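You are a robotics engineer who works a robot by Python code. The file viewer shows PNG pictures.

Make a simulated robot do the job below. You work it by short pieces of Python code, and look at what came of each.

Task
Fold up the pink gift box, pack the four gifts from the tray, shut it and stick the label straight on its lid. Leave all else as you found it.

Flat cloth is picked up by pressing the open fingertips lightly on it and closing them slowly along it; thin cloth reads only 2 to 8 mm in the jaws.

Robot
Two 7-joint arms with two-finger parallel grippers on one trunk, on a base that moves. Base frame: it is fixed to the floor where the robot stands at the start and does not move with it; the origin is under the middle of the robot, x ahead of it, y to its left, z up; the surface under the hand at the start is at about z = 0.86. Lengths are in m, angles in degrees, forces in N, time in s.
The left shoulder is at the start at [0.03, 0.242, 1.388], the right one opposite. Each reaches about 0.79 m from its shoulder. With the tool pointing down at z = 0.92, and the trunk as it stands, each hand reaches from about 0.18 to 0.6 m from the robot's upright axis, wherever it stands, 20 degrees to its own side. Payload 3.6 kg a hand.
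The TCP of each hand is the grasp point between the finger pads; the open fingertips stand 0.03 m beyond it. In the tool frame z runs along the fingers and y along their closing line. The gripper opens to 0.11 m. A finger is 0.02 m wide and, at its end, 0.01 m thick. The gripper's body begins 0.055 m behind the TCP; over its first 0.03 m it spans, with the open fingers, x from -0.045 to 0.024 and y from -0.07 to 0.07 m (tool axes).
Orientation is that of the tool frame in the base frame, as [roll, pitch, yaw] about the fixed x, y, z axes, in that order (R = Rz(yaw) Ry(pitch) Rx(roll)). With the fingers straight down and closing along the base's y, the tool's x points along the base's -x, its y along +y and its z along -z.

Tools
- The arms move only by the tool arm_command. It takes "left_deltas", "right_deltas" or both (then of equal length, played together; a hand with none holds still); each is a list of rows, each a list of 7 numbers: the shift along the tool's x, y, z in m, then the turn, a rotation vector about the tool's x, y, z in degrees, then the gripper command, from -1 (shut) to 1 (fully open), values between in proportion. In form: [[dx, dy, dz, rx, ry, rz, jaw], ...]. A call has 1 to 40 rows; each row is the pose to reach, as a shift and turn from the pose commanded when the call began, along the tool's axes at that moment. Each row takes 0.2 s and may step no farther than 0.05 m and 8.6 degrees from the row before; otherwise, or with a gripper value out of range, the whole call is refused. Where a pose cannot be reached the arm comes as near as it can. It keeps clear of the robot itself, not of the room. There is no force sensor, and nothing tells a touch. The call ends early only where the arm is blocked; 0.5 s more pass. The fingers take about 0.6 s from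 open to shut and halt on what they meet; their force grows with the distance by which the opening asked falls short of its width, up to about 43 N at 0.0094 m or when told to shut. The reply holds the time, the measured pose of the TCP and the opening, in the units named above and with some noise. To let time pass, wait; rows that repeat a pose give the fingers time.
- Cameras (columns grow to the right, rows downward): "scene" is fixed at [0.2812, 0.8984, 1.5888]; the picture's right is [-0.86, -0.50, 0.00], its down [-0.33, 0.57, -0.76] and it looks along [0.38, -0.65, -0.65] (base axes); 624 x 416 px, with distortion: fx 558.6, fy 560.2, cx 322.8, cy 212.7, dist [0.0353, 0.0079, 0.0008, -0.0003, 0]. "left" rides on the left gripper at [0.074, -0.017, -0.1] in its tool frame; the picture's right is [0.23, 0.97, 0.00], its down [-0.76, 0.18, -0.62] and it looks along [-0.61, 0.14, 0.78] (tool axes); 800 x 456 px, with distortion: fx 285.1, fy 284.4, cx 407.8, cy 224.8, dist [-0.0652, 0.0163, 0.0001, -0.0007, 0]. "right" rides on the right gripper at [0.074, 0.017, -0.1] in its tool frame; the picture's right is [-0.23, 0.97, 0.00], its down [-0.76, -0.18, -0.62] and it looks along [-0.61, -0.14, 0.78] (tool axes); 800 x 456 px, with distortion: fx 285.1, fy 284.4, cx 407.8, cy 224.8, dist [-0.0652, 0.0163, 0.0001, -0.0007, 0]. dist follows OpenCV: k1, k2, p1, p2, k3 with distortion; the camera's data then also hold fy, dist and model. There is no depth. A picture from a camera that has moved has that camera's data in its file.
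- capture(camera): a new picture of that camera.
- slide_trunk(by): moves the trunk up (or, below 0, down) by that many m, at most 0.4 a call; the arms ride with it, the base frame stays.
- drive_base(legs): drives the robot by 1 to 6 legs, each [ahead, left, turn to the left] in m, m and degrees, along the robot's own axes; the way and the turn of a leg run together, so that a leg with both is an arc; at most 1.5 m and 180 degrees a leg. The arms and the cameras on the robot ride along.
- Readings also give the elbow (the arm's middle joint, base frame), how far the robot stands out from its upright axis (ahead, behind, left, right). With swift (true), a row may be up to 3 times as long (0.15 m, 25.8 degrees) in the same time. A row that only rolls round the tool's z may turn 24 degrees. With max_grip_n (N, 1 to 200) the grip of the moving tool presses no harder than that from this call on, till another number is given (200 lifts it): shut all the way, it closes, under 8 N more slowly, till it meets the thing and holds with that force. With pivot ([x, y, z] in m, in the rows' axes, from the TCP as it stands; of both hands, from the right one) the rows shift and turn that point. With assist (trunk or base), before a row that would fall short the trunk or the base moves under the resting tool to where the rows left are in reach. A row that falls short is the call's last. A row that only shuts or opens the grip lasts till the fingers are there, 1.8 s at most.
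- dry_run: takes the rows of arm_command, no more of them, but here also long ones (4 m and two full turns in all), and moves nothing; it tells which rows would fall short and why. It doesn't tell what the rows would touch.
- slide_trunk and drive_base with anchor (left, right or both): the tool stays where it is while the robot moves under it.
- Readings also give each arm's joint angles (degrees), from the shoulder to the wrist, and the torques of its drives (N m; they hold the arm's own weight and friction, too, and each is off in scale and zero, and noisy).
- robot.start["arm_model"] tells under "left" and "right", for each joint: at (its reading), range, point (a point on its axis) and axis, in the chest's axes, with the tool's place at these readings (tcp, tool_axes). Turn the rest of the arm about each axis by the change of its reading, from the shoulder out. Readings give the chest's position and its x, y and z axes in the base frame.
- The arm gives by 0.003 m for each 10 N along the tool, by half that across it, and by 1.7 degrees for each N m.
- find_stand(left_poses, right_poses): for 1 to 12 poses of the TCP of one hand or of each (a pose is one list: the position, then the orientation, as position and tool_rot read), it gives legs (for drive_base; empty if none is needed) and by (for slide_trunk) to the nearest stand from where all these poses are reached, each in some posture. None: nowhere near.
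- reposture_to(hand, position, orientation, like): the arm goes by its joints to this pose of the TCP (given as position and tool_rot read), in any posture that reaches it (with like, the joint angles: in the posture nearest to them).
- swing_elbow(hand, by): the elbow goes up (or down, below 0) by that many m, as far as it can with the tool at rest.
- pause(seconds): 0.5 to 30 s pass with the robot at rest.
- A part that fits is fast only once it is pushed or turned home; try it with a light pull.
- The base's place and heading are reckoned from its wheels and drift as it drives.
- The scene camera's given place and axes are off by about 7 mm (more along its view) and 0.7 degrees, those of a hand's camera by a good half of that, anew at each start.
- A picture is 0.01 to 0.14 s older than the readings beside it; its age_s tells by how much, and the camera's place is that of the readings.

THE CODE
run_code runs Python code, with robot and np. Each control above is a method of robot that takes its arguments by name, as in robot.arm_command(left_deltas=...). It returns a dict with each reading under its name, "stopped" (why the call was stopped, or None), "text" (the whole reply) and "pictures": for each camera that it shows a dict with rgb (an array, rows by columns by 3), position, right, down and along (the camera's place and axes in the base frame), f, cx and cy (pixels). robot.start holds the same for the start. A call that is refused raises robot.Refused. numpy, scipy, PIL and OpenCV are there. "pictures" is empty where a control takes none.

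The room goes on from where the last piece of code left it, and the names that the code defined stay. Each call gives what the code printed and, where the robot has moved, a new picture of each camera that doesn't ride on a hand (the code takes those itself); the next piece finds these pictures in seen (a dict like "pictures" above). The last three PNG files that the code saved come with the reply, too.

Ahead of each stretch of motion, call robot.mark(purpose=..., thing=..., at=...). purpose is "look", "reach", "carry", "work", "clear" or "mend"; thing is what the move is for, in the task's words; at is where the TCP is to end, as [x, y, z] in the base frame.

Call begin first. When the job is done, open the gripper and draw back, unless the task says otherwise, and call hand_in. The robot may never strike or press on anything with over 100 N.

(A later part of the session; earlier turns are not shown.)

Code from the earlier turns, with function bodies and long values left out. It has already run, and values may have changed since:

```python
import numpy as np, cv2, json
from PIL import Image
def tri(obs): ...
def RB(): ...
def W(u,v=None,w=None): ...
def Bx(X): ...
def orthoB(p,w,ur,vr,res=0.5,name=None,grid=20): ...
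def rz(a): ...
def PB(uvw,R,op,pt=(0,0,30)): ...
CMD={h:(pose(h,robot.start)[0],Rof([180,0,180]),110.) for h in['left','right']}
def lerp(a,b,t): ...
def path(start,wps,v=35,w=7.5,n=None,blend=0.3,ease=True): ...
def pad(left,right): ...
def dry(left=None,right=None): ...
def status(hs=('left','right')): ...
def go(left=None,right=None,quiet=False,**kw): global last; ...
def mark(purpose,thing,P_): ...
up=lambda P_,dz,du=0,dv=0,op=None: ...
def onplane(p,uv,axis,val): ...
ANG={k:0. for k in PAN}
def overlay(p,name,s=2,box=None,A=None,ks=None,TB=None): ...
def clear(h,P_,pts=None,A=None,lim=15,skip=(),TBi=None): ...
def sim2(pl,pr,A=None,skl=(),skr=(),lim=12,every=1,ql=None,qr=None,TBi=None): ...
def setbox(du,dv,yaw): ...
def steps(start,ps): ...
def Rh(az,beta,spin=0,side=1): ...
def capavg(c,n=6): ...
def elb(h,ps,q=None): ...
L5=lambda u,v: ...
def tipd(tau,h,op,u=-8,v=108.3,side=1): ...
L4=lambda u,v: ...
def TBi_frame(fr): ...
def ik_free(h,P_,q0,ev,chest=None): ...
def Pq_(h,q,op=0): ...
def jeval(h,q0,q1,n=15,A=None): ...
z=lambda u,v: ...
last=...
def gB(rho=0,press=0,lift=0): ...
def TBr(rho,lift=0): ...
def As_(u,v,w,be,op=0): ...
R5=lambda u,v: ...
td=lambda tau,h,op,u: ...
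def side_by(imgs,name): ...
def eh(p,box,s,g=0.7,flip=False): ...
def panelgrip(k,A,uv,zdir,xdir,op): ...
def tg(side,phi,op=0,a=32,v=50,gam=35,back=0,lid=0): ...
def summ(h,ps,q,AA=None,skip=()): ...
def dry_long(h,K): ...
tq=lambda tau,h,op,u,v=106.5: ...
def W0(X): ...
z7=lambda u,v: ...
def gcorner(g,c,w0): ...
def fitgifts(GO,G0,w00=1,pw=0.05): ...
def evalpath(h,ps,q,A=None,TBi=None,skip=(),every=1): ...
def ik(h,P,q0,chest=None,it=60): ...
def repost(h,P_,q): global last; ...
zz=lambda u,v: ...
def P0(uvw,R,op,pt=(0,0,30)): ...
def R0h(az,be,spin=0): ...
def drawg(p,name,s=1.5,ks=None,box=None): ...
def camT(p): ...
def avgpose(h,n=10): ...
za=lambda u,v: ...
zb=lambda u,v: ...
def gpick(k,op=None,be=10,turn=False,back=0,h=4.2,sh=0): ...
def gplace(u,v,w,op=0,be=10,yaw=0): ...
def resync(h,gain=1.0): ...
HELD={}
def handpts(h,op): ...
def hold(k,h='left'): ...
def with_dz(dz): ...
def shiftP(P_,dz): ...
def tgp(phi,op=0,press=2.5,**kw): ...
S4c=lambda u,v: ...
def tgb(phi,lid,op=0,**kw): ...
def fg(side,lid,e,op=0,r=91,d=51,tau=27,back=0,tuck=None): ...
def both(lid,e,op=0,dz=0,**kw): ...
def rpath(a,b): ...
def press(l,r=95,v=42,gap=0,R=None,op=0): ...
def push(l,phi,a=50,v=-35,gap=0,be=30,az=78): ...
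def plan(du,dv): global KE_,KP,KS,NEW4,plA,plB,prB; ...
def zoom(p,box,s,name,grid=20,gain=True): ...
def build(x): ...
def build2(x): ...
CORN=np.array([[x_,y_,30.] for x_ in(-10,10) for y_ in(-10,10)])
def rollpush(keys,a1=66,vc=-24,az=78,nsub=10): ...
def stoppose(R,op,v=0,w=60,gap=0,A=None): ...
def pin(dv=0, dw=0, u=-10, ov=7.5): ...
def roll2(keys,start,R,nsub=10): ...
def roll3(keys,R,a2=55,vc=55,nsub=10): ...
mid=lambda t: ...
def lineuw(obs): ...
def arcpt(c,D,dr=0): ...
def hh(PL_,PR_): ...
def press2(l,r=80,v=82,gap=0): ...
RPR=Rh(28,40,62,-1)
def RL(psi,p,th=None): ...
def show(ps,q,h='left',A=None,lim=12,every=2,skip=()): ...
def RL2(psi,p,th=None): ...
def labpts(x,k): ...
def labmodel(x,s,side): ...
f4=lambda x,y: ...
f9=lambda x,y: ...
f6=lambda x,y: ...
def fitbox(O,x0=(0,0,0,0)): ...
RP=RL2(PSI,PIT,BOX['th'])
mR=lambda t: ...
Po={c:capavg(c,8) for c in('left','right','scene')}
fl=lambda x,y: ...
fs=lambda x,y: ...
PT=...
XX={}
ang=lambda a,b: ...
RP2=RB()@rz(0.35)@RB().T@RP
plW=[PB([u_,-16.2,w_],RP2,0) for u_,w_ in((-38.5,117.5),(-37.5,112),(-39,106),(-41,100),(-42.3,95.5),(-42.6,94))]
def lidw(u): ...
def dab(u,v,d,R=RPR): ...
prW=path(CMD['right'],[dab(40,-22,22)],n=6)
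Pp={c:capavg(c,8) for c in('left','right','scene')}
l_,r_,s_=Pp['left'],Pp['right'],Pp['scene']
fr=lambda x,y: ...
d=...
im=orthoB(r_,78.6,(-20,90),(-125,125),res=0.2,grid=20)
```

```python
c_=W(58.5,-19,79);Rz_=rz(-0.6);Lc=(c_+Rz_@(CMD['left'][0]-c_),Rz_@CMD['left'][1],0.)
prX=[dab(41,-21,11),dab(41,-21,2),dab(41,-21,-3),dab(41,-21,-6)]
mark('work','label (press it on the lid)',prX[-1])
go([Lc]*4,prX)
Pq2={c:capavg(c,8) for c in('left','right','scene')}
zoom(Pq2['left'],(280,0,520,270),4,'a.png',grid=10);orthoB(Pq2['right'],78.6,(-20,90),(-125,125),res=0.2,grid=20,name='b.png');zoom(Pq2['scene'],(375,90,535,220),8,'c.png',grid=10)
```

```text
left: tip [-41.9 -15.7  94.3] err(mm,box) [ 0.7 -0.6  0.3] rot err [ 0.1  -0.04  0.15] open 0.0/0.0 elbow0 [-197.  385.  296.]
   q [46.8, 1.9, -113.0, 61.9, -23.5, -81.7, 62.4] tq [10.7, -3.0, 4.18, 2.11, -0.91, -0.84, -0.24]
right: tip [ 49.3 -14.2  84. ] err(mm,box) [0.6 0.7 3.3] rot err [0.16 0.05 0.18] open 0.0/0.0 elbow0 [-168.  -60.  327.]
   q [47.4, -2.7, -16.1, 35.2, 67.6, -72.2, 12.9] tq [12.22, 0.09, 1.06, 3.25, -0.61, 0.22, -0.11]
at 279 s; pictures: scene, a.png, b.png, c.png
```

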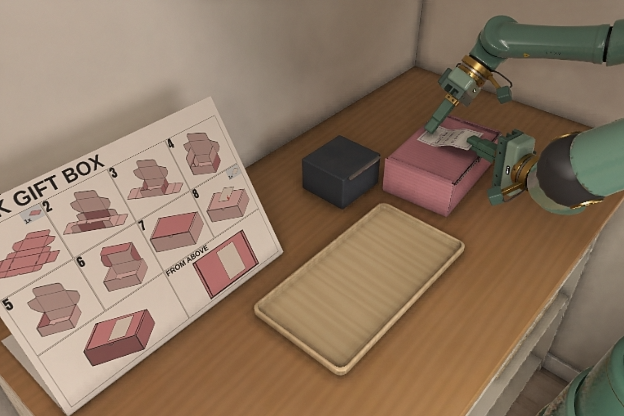

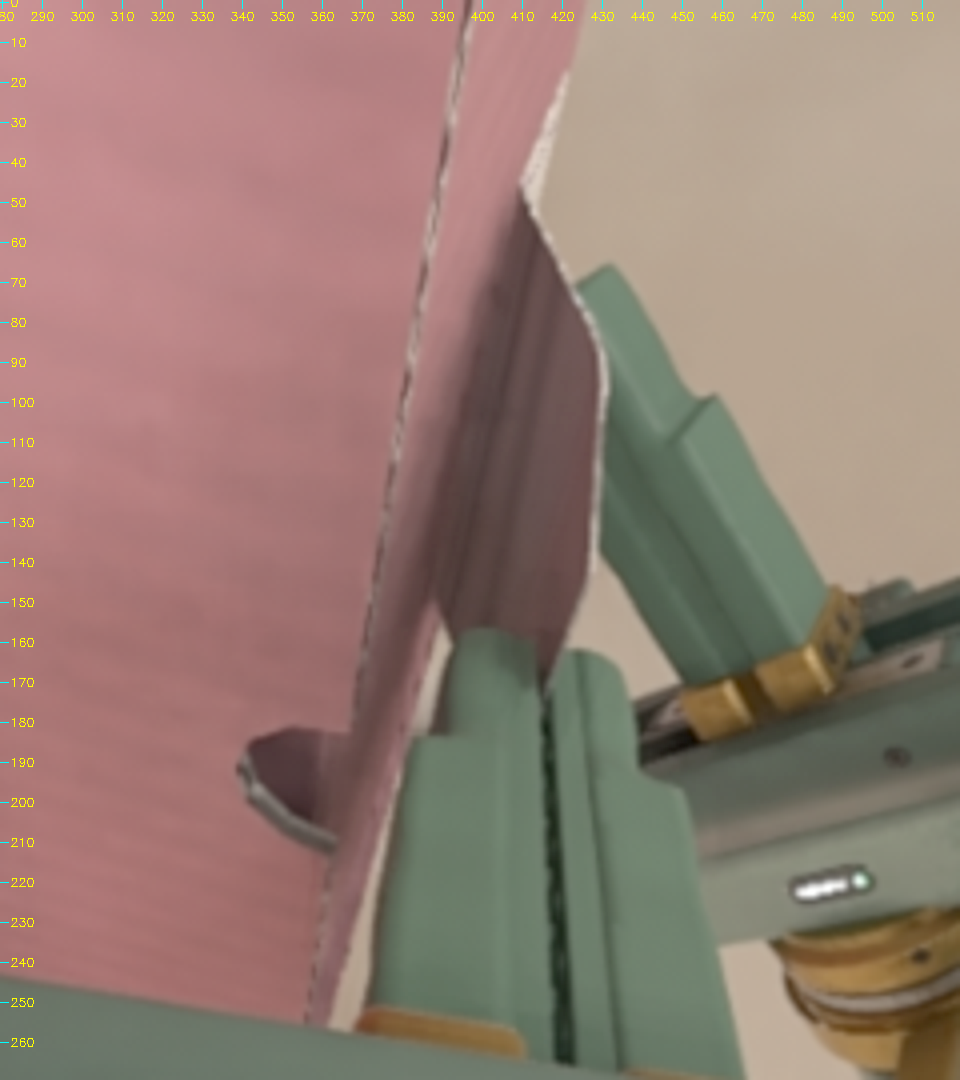

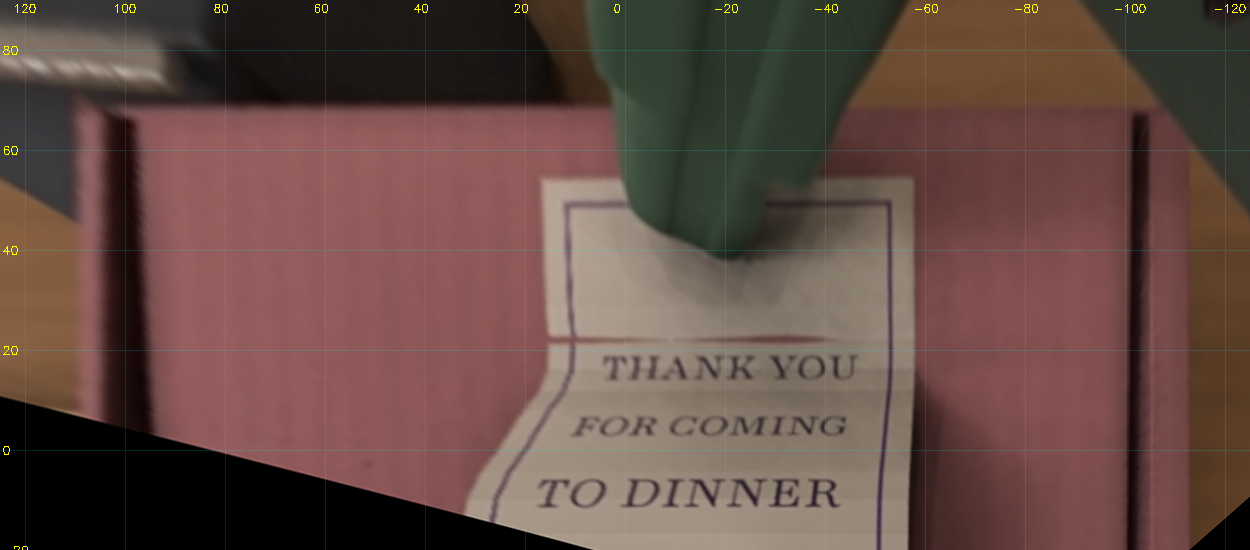

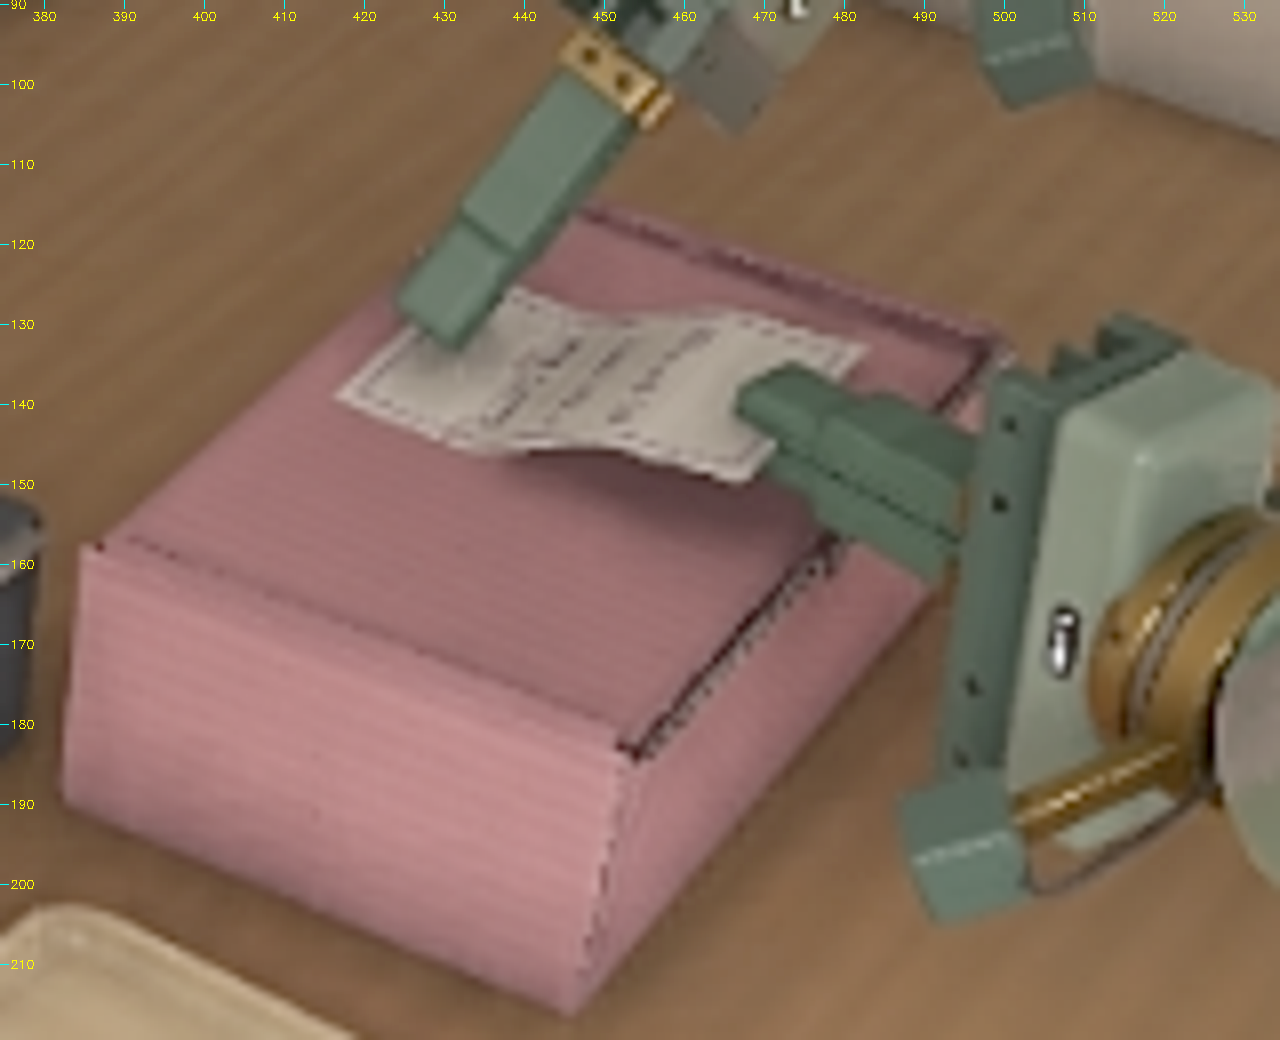

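```python
L0=CMD['left']
a1=up(L0,1.5,op=6);a2=up(L0,1.5,du=-12,op=6);a3=up(L0,3,du=-34,op=8)
parkL=P0([-10,235,165],RL2(20,32),100)
mR=lambda t:lerp(L0,parkL,t)[1]
plY=[a1,a2,a3]+path(a3,[PB([-108,15,115],mR(0.2),25),parkL],v=32,w=7,blend=0.45)
print(steps(L0,plY).round(1).tolist());print(dry(left=plY))
show(plY,np.array(last['left_joint angles'],float),every=2,A=ANG,lim=12)
print([hh(p,CMD['right'])[0] for p in plY],hh(parkL,dab(-48,-20,-5)))
mark('clear','label',parkL)
go(left=plY[:3],quiet=True)
Pr2={c:capavg(c,4) for c in('left','right','scene')};status()
zoom(Pr2['left'],(280,0,520,270),4,'a.png',grid=10);orthoB(Pr2['right'],77.6,(-20,90),(-125,125),res=0.2,grid=20,name='b.png');zoom(Pr2['scene'],(375,90,535,220),8,'c.png',grid=10)
```

```text
[[1.5, 0.0], [12.0, 0.0], [22.1, 0.0], [14.9, 1.7], [26.9, 3.6], [27.1, 4.8], [27.1, 5.1], [27.1, 5.1], [27.1, 5.1], [10.9, 2.1]]
every row is in reach
1 [ 56. 113.  95.] e0 dq2 m26j2 [  46.    3. -113.   66.  -23.  -84.   61.] el [-199.  391.  294.] wr [-156.  169.  114.] {'f-:F': 7, 'f-:lid': 6, 'f-:tuck': 9}
3 [ 24. 119. 103.] e0 dq7 m31j2 [  45.    8. -112.   76.  -21.  -89.   58.] el [-204.  415.  290.] wr [-187.  176.  127.] {}
5 [ -0. 158. 125.] e0 dq10 m36j3 [  49.   19. -111.   97.  -14.  -89.   51.] el [-196.  478.  311.] wr [-204.  221.  179.] {}
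7 [ -6. 203. 148.] e0 dq7 m31j4 [  56.   31. -111.  113.   -4.  -82.   46.] el [-189.  538.  353.] wr [-195.  273.  236.] {}
9 [-10. 235. 165.] e0 dq2 m23j4 [  63.   39. -112.  121.    3.  -75.   42.] el [-190.  576.  389.] wr [-185.  310.  275.] {}
[44, 50, 48, 46, 49, 66, 88, 112, 128, 134] (109, 'f+', 'body')
left: tip [-75.3 -16.1  97.3] err(mm,box) [ 1.3 -1.1  0.2] rot err [ 0.07 -0.13  0.15] open 8.0/8.0 elbow0 [-208.  397.  288.]
   q [44.1, 4.3, -111.4, 69.2, -23.6, -87.0, 59.8] tq [9.22, -2.51, 5.06, 1.49, -0.85, -0.68, -0.12]
right: tip [ 49.6 -14.4  84. ] err(mm,box) [0.9 0.6 3.3] rot err [0.16 0.05 0.08] open 0.0/0.0 elbow0 [-167.  -60.  327.]
   q [47.4, -2.6, -16.1, 35.2, 67.6, -72.1, 12.8] tq [11.95, 0.31, 0.53, 3.4, -0.58, -0.01, -0.11]
at 281 s; pictures: scene, a.png, b.png, c.png
```

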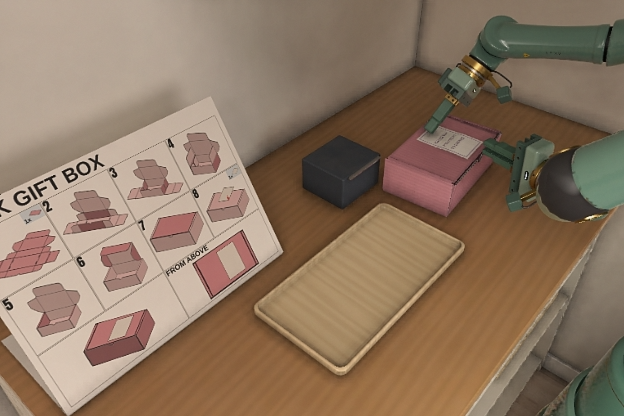

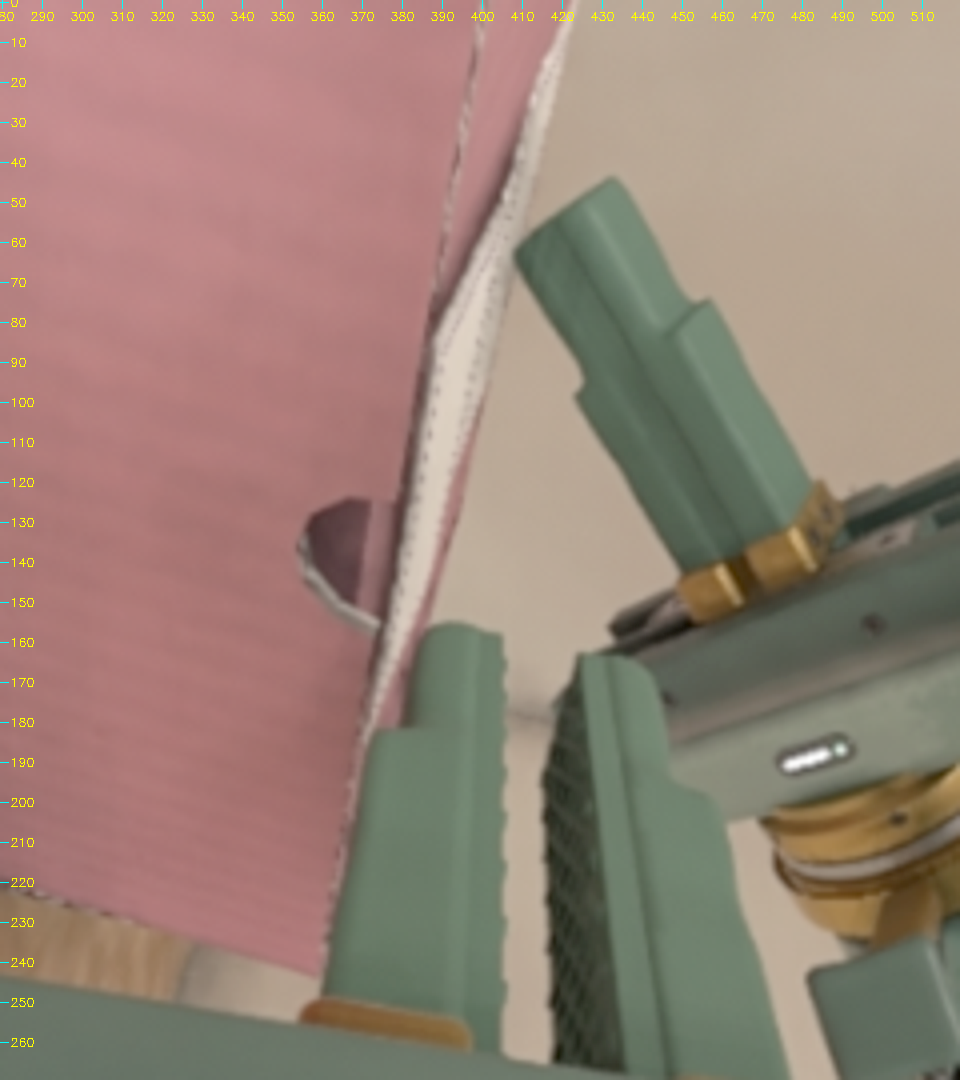

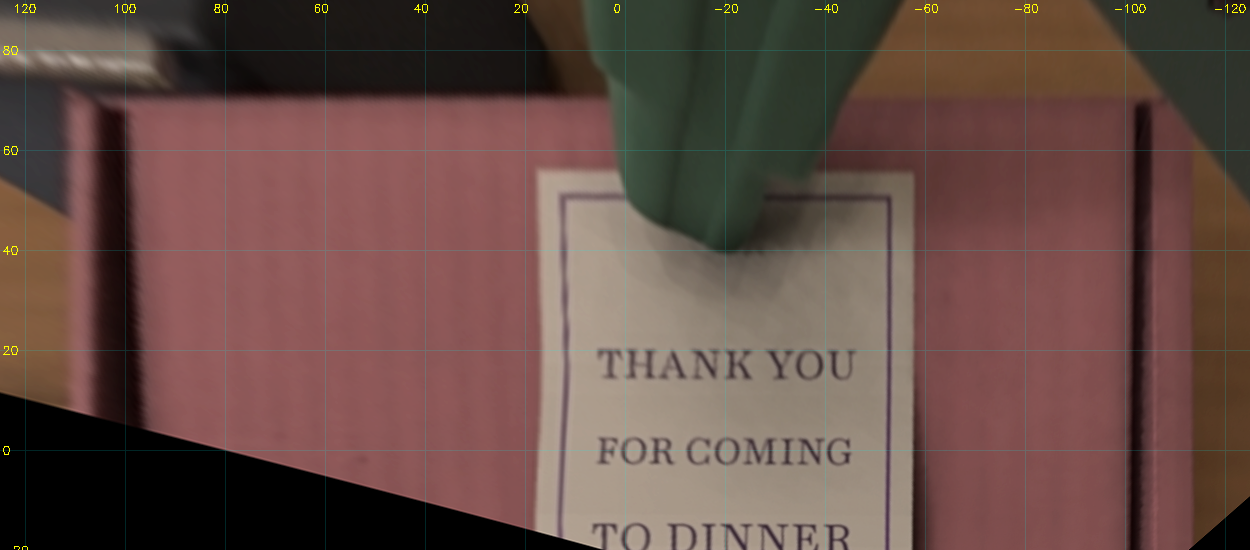

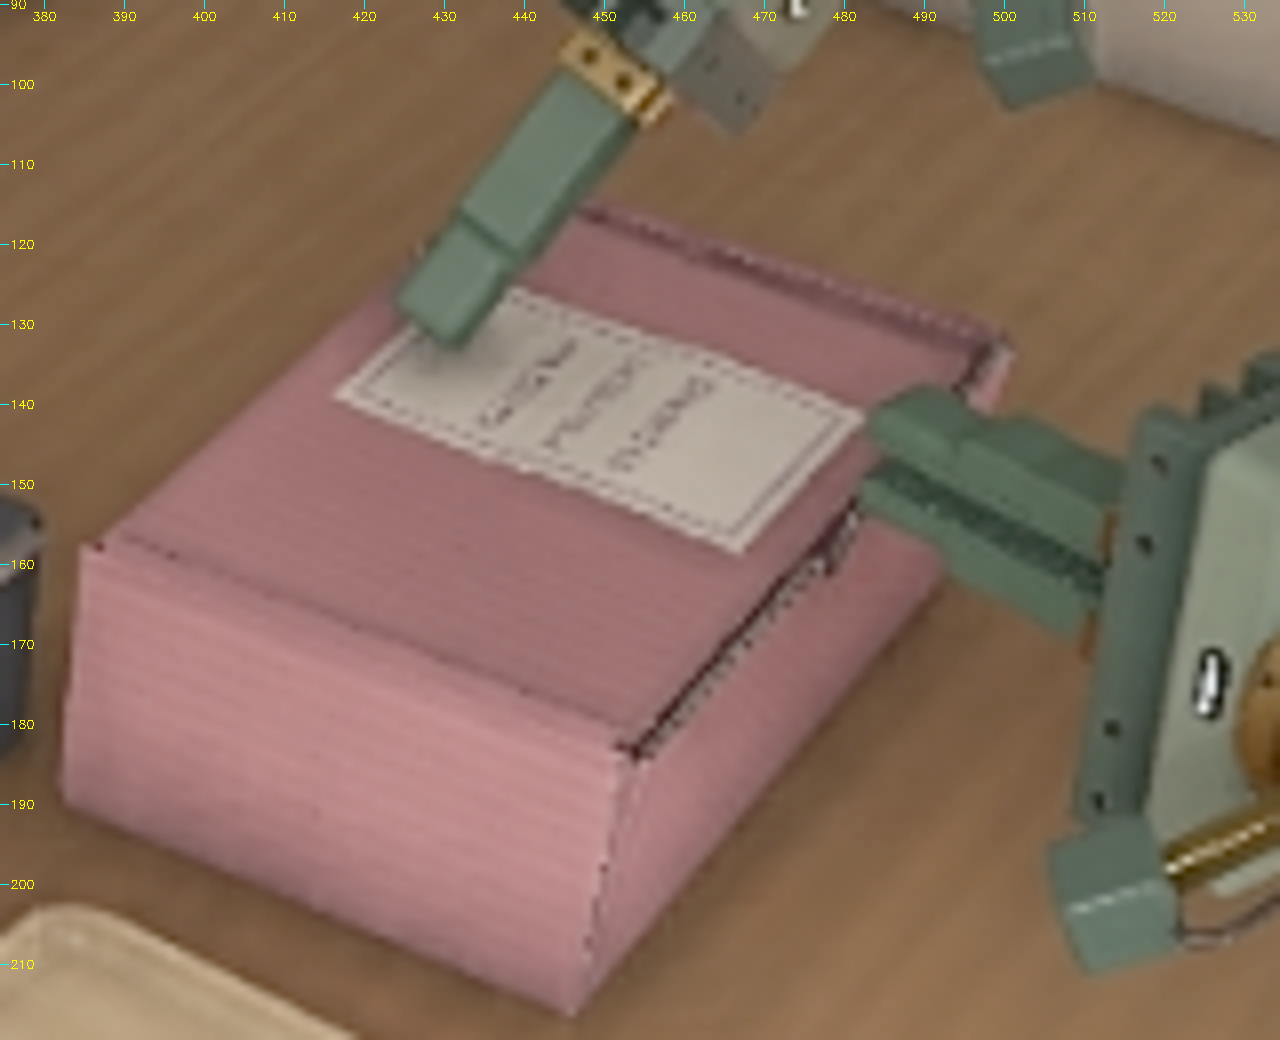

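```python
def hop(a,b):
    m=((a[0]+b[0])/2,(a[1]+b[1])/2)
    return [dab(a[0],a[1],1.5),dab(m[0],m[1],8),dab(b[0],b[1],3),dab(b[0],b[1],-4),dab(b[0],b[1],-7),dab(b[0],b[1],-7)]
prY=hop((41,-21),(0,-20));prZ=hop((0,-20),(-40,-20))
L_,R_=pad(plY[3:],prY)
print([hh(a,b)[0] for a,b in zip(L_,R_)]);print(dry(L_,R_))
mark('work','label (press it on the lid)',prY[-1])
go(L_,R_)
Ps2={c:capavg(c,4) for c in('right','scene')}
mark('work','label (press it on the lid)',prZ[-1])
go(right=prZ)
Pt2={c:capavg(c,6) for c in('left','right','scene')}
Image.fromarray(Pt2['right']['rgb']).resize((1440,821),Image.BICUBIC).save('a.png');Image.fromarray(Pt2['left']['rgb']).resize((1440,821),Image.BICUBIC).save('b.png');zoom(Pt2['scene'],(375,90,535,220),8,'c.png',grid=10)
```

```text
[51, 54, 66, 72, 87, 108, 116]
every row is in reach
left: tip [-109.4  111.5  166. ] err(mm,box) [-0.5 -1.2  1. ] rot err [ 0.14 -0.29 -0.12] open 99.8/100.0 elbow0 [-189.  576.  392.]
   q [63.2, 38.7, -112.8, 120.5, 3.1, -75.6, 42.2] tq [9.22, 2.87, 6.03, 1.98, -0.83, -0.36, -0.19]
right: tip [  7.6 -13.4  81.9] err(mm,box) [-0.   0.8  3.3] rot err [ 0.15 -0.05  0.08] open 0.0/0.0 elbow0 [-214.  -78.  278.]
   q [35.0, 0.7, -17.3, 57.8, 66.9, -79.6, 23.9] tq [8.32, -0.03, 0.73, 2.89, -0.68, -0.46, -0.02]
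right: tip [-32.8 -13.4  81.8] err(mm,box) [-0.5  0.8  4.2] rot err [ 0.15 -0.05  0.08] open 0.0/0.0 elbow0 [-254.  -85.  256.]
   q [26.0, 2.4, -16.7, 72.1, 66.2, -84.3, 29.6] tq [8.03, 1.16, 1.43, 3.33, -0.58, -0.39, -0.08]
at 284 s; pictures: scene, a.png, b.png, c.png
```

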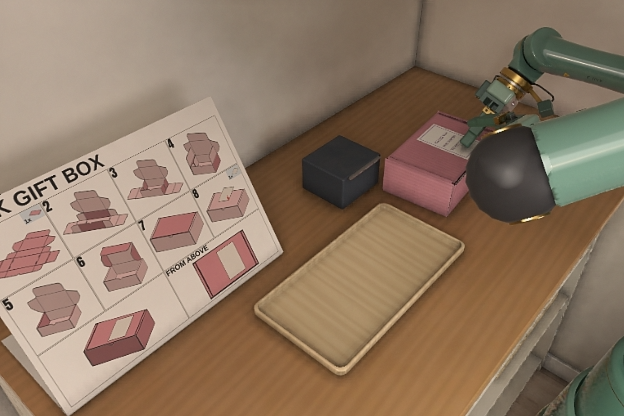

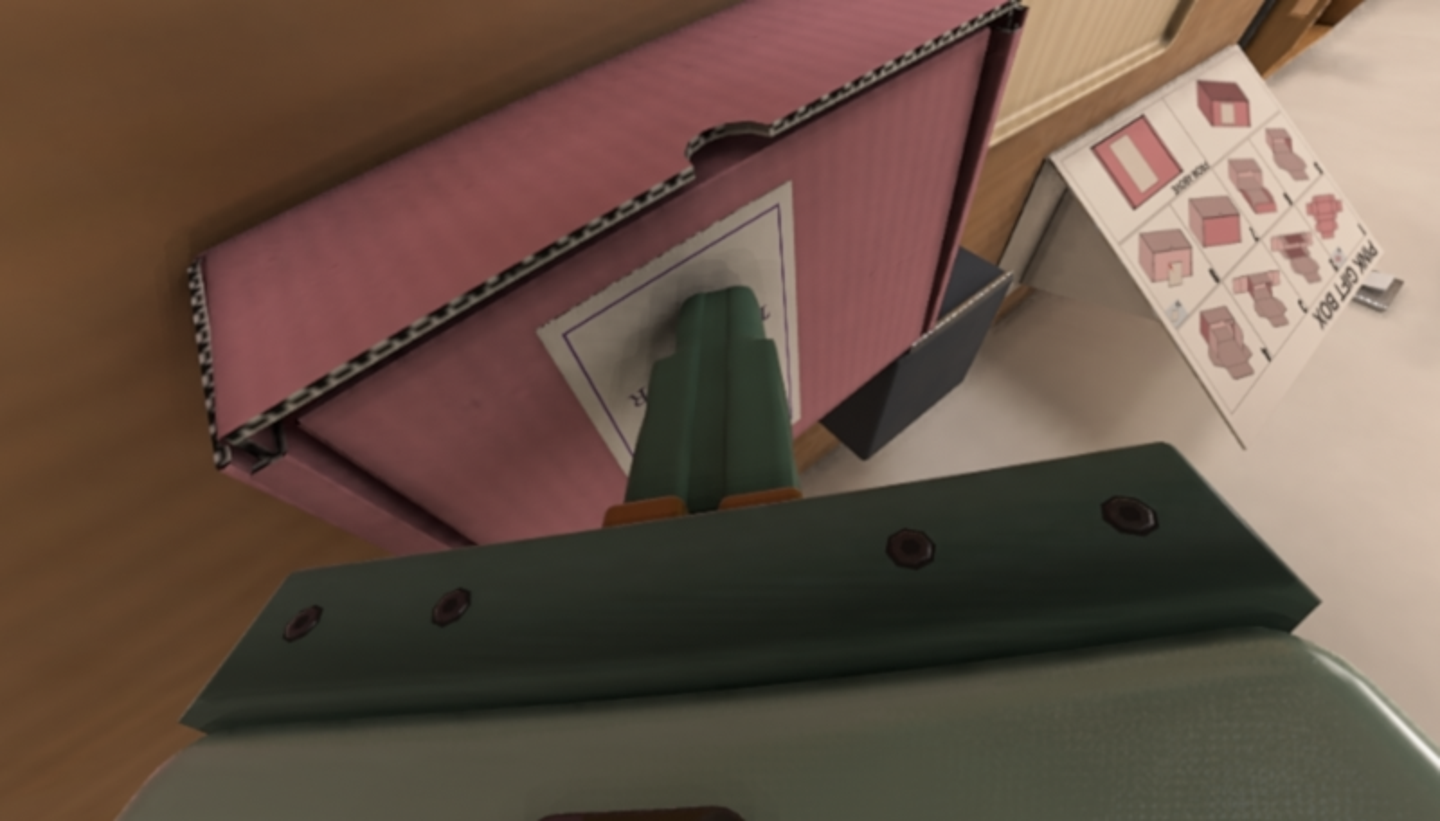

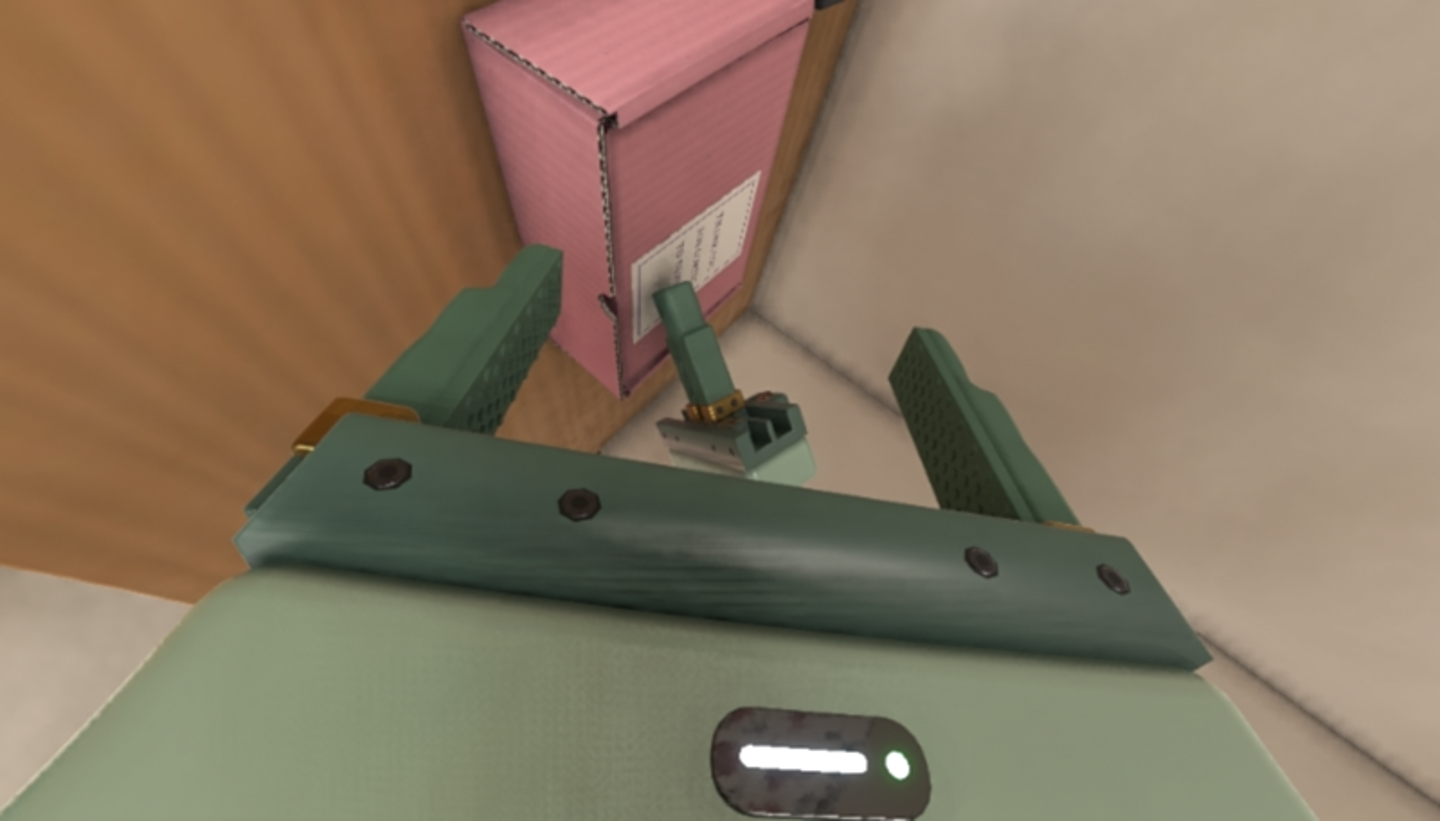

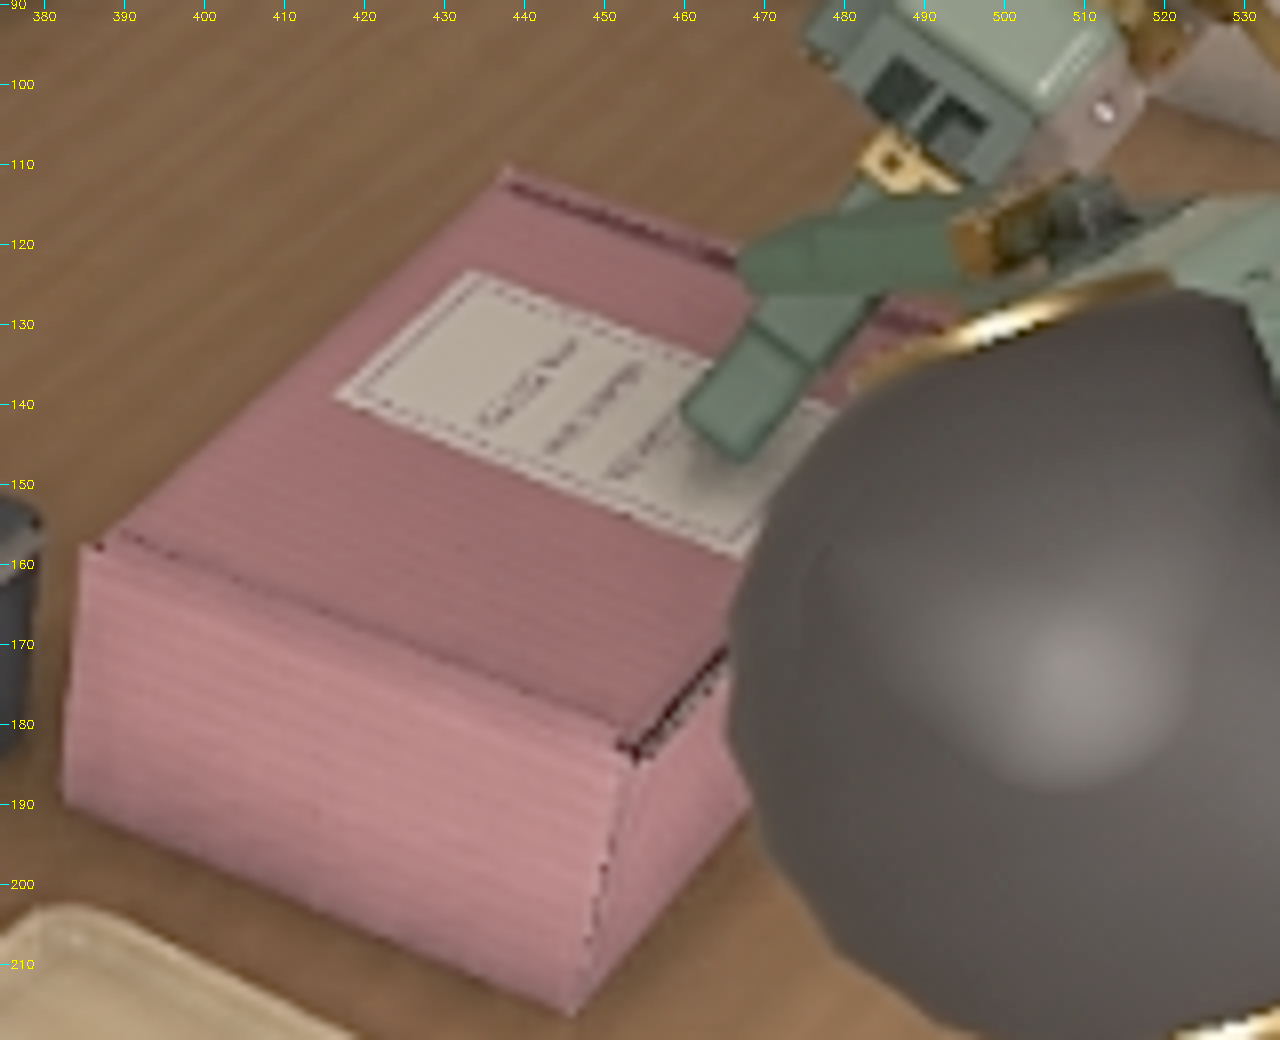

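```python
Pb4=capavg('left',10)
prT=[dab(-40,-23,-5.5),dab(-40,-29,-5),dab(-40,-32,-5)]
mark('work','label (rub it on and check that it holds)',prT[-1])
go(right=prT)
Pu3={c:capavg(c,10) for c in('left','right','scene')}
a=zoom(Pb4,(240,0,480,230),3.2,None);b=zoom(Pu3['left'],(240,0,480,230),3.2,None);Image.fromarray(np.hstack([a,b])).save('a.png')
a=orthoB(Pt2['right'],75,(-85,75),(-125,125),res=0.25,grid=20);b=orthoB(Pu3['right'],75,(-85,75),(-125,125),res=0.25,grid=20);Image.fromarray(np.vstack([a,b])).save('b.png')
d=np.abs(Pb4['rgb'].astype(int)-Pu3['left']['rgb']).max(2)[0:230,240:480];Image.fromarray((d*4).clip(0,255).astype(np.uint8)).resize((960,920),Image.BICUBIC).save('c.png')
```

```text
right: tip [-31.5 -24.9  80.9] err(mm,box) [0.6 0.8 1.3] rot err [ 0.25 -0.06  0.11] open 0.0/0.0 elbow0 [-257.  -94.  253.]
   q [26.0, 3.5, -16.0, 72.4, 67.7, -85.2, 29.2] tq [9.34, 1.09, 1.58, 4.32, -0.51, -0.2, -0.04]
at 285 s; pictures: scene, a.png, b.png, c.png
```

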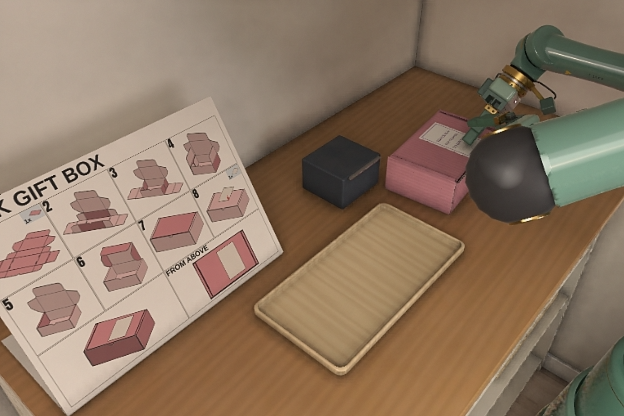

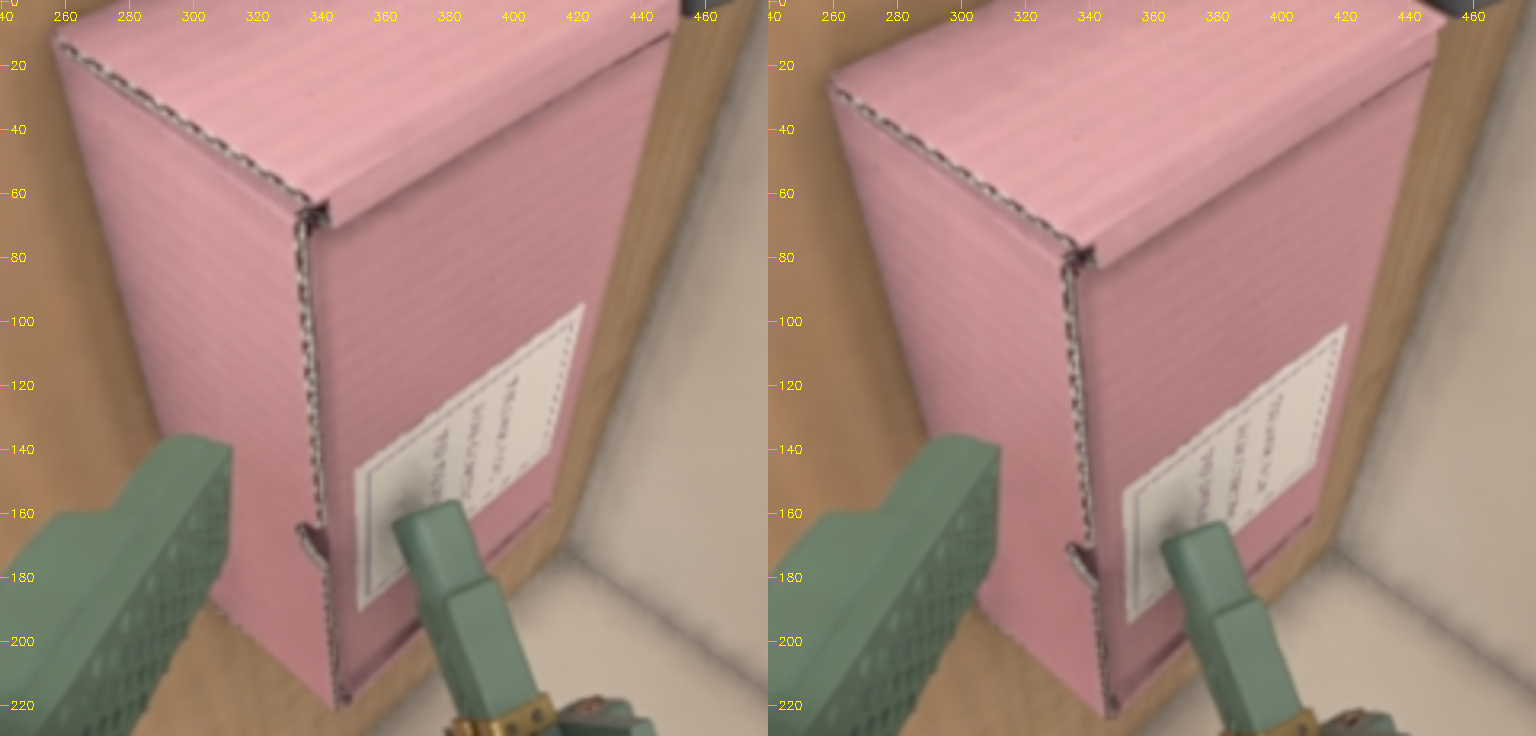

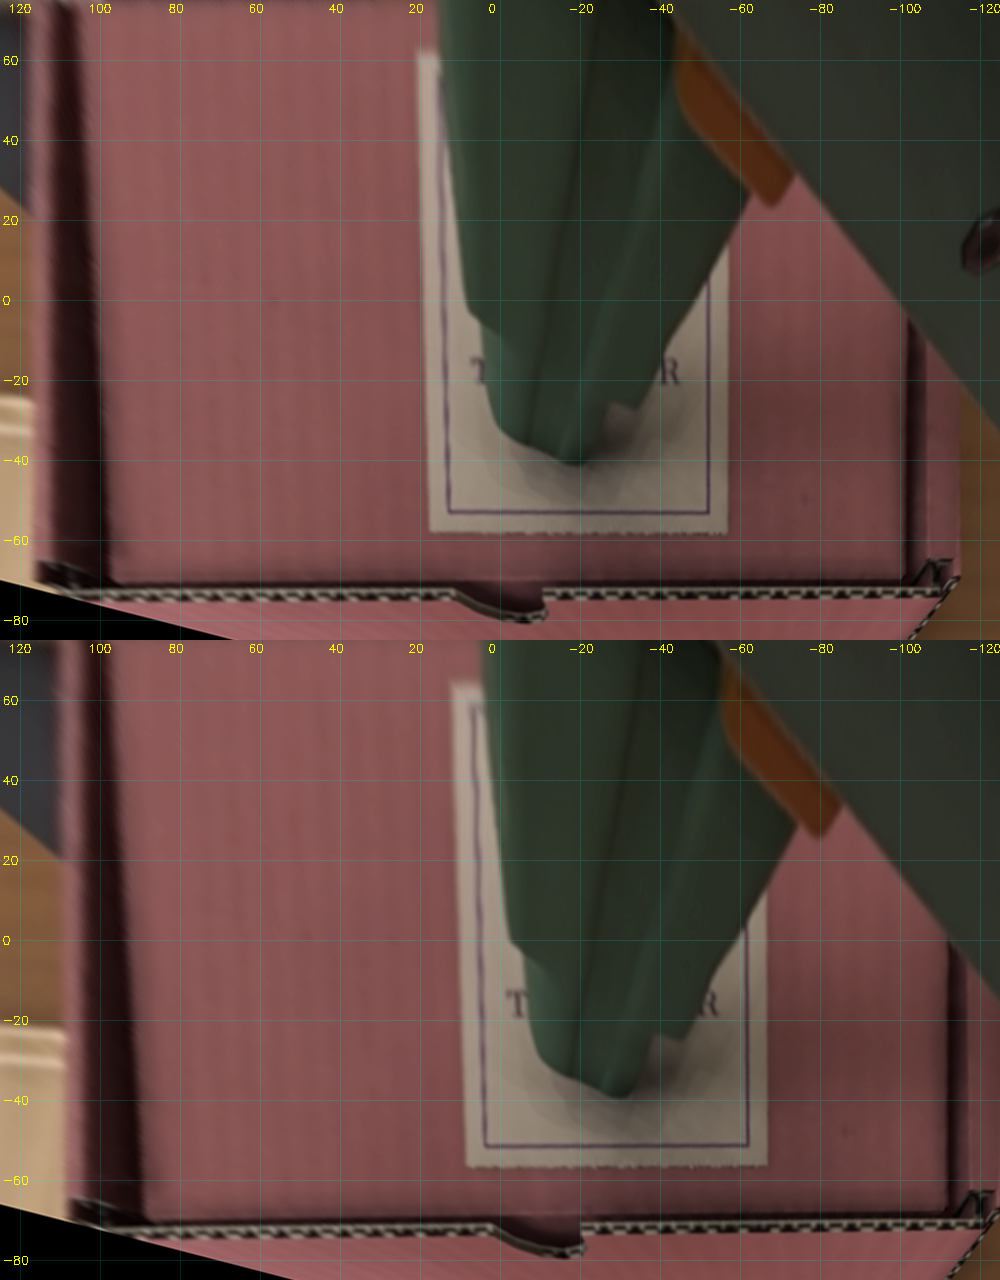

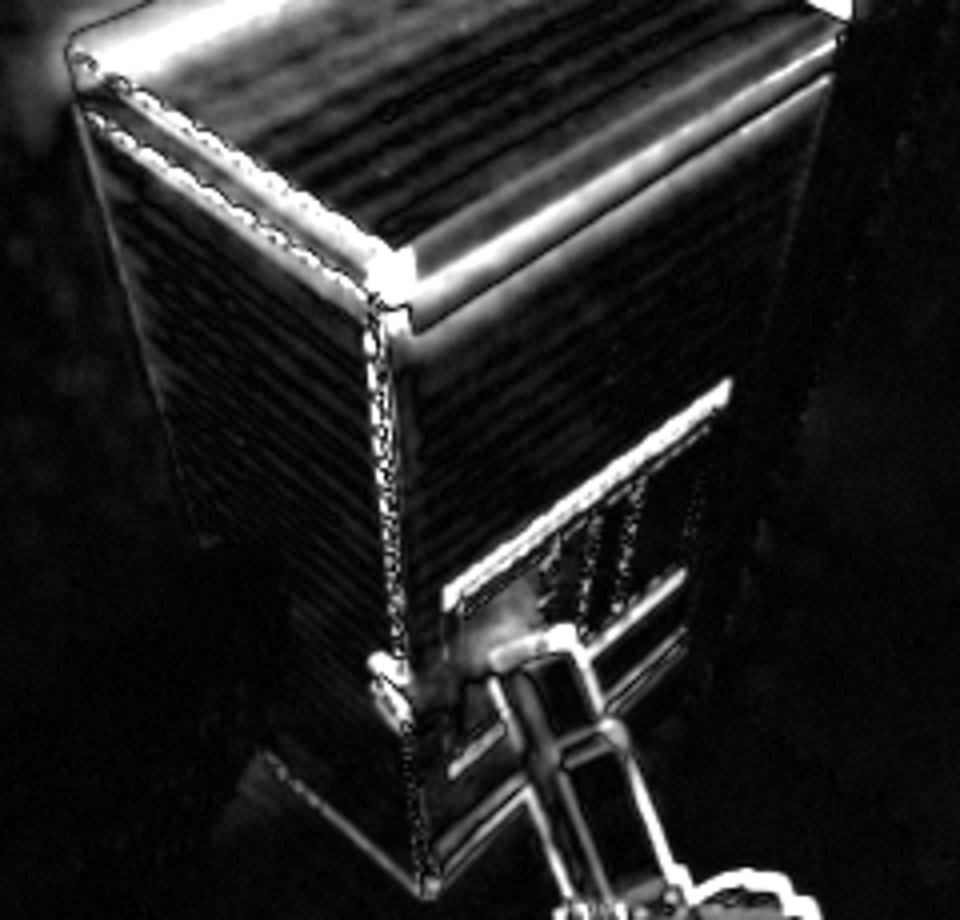

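```python
setbox(1.5,-9.6,0.4)
R0_=CMD['right']
fin=PB([-75,-92,195],Rh(34,38,56,-1),100)
prF=path(R0_,[up(R0_,35,du=-6,dv=-12,op=10),fin],v=34,w=7,blend=0.45)
print(steps(R0_,prF).round(1).tolist());print(dry(right=prF))
sim2(None,prF,A=ANG,lim=15,every=2)
mark('clear','gift box with its label',fin)
go(right=prF)
last=robot.pause(seconds=2);print([l for l in last['text'].split('\n') if 'stand' in l or 'opening' in l])
Pz2={c:capavg(c,10) for c in('left','right','scene')}
Image.fromarray(Pz2['right']['rgb']).resize((1440,821),Image.BICUBIC).save('a.png');orthoB(Pz2['right'],76,(-90,90),(-130,130),res=0.2,grid=20,name='b.png');zoom(Pz2['left'],(240,0,480,230),4.5,'c.png')
```

```text
BOX in B0 [111.7 123.9   0. ] 5.92
[[16.2, 0.0], [29.3, 0.5], [29.4, 1.1], [29.4, 1.2], [29.4, 1.2], [11.8, 0.5]]
every row is in reach
 1 |L [-110  123  165] e0 dq0 m23j4 el576 {} |R [-43 -34 120] e0 dq7 m30j2 el-111 {} hh134
 3 |L [-110  123  165] e0 dq0 m23j4 el576 {} |R [-62 -68 164] e0 dq6 m35j2 el-140 {} hh145
 5 |L [-110  123  165] e0 dq0 m23j4 el576 {} |R [-75 -92 195] e0 dq2 m39j2 el-163 {} hh151
right: tip [-75.7 -92.4 194.9] err(mm,box) [-0.7 -0.2 -0. ] rot err [-0.31  0.07 -0.23] open 99.7/100.0 elbow0 [-277. -167.  256.]
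   q [22.6, 16.8, -12.9, 102.7, 82.5, -108.5, 53.5] tq [10.54, 1.91, 2.73, 4.94, 0.39, 0.39, -0.03]
['left_opening: 0.0998', 'right_opening: 0.0997', 'stands out: [0.505, 0.282, 0.486, 0.39]']
at 288 s; pictures: scene, a.png, b.png, c.png
```

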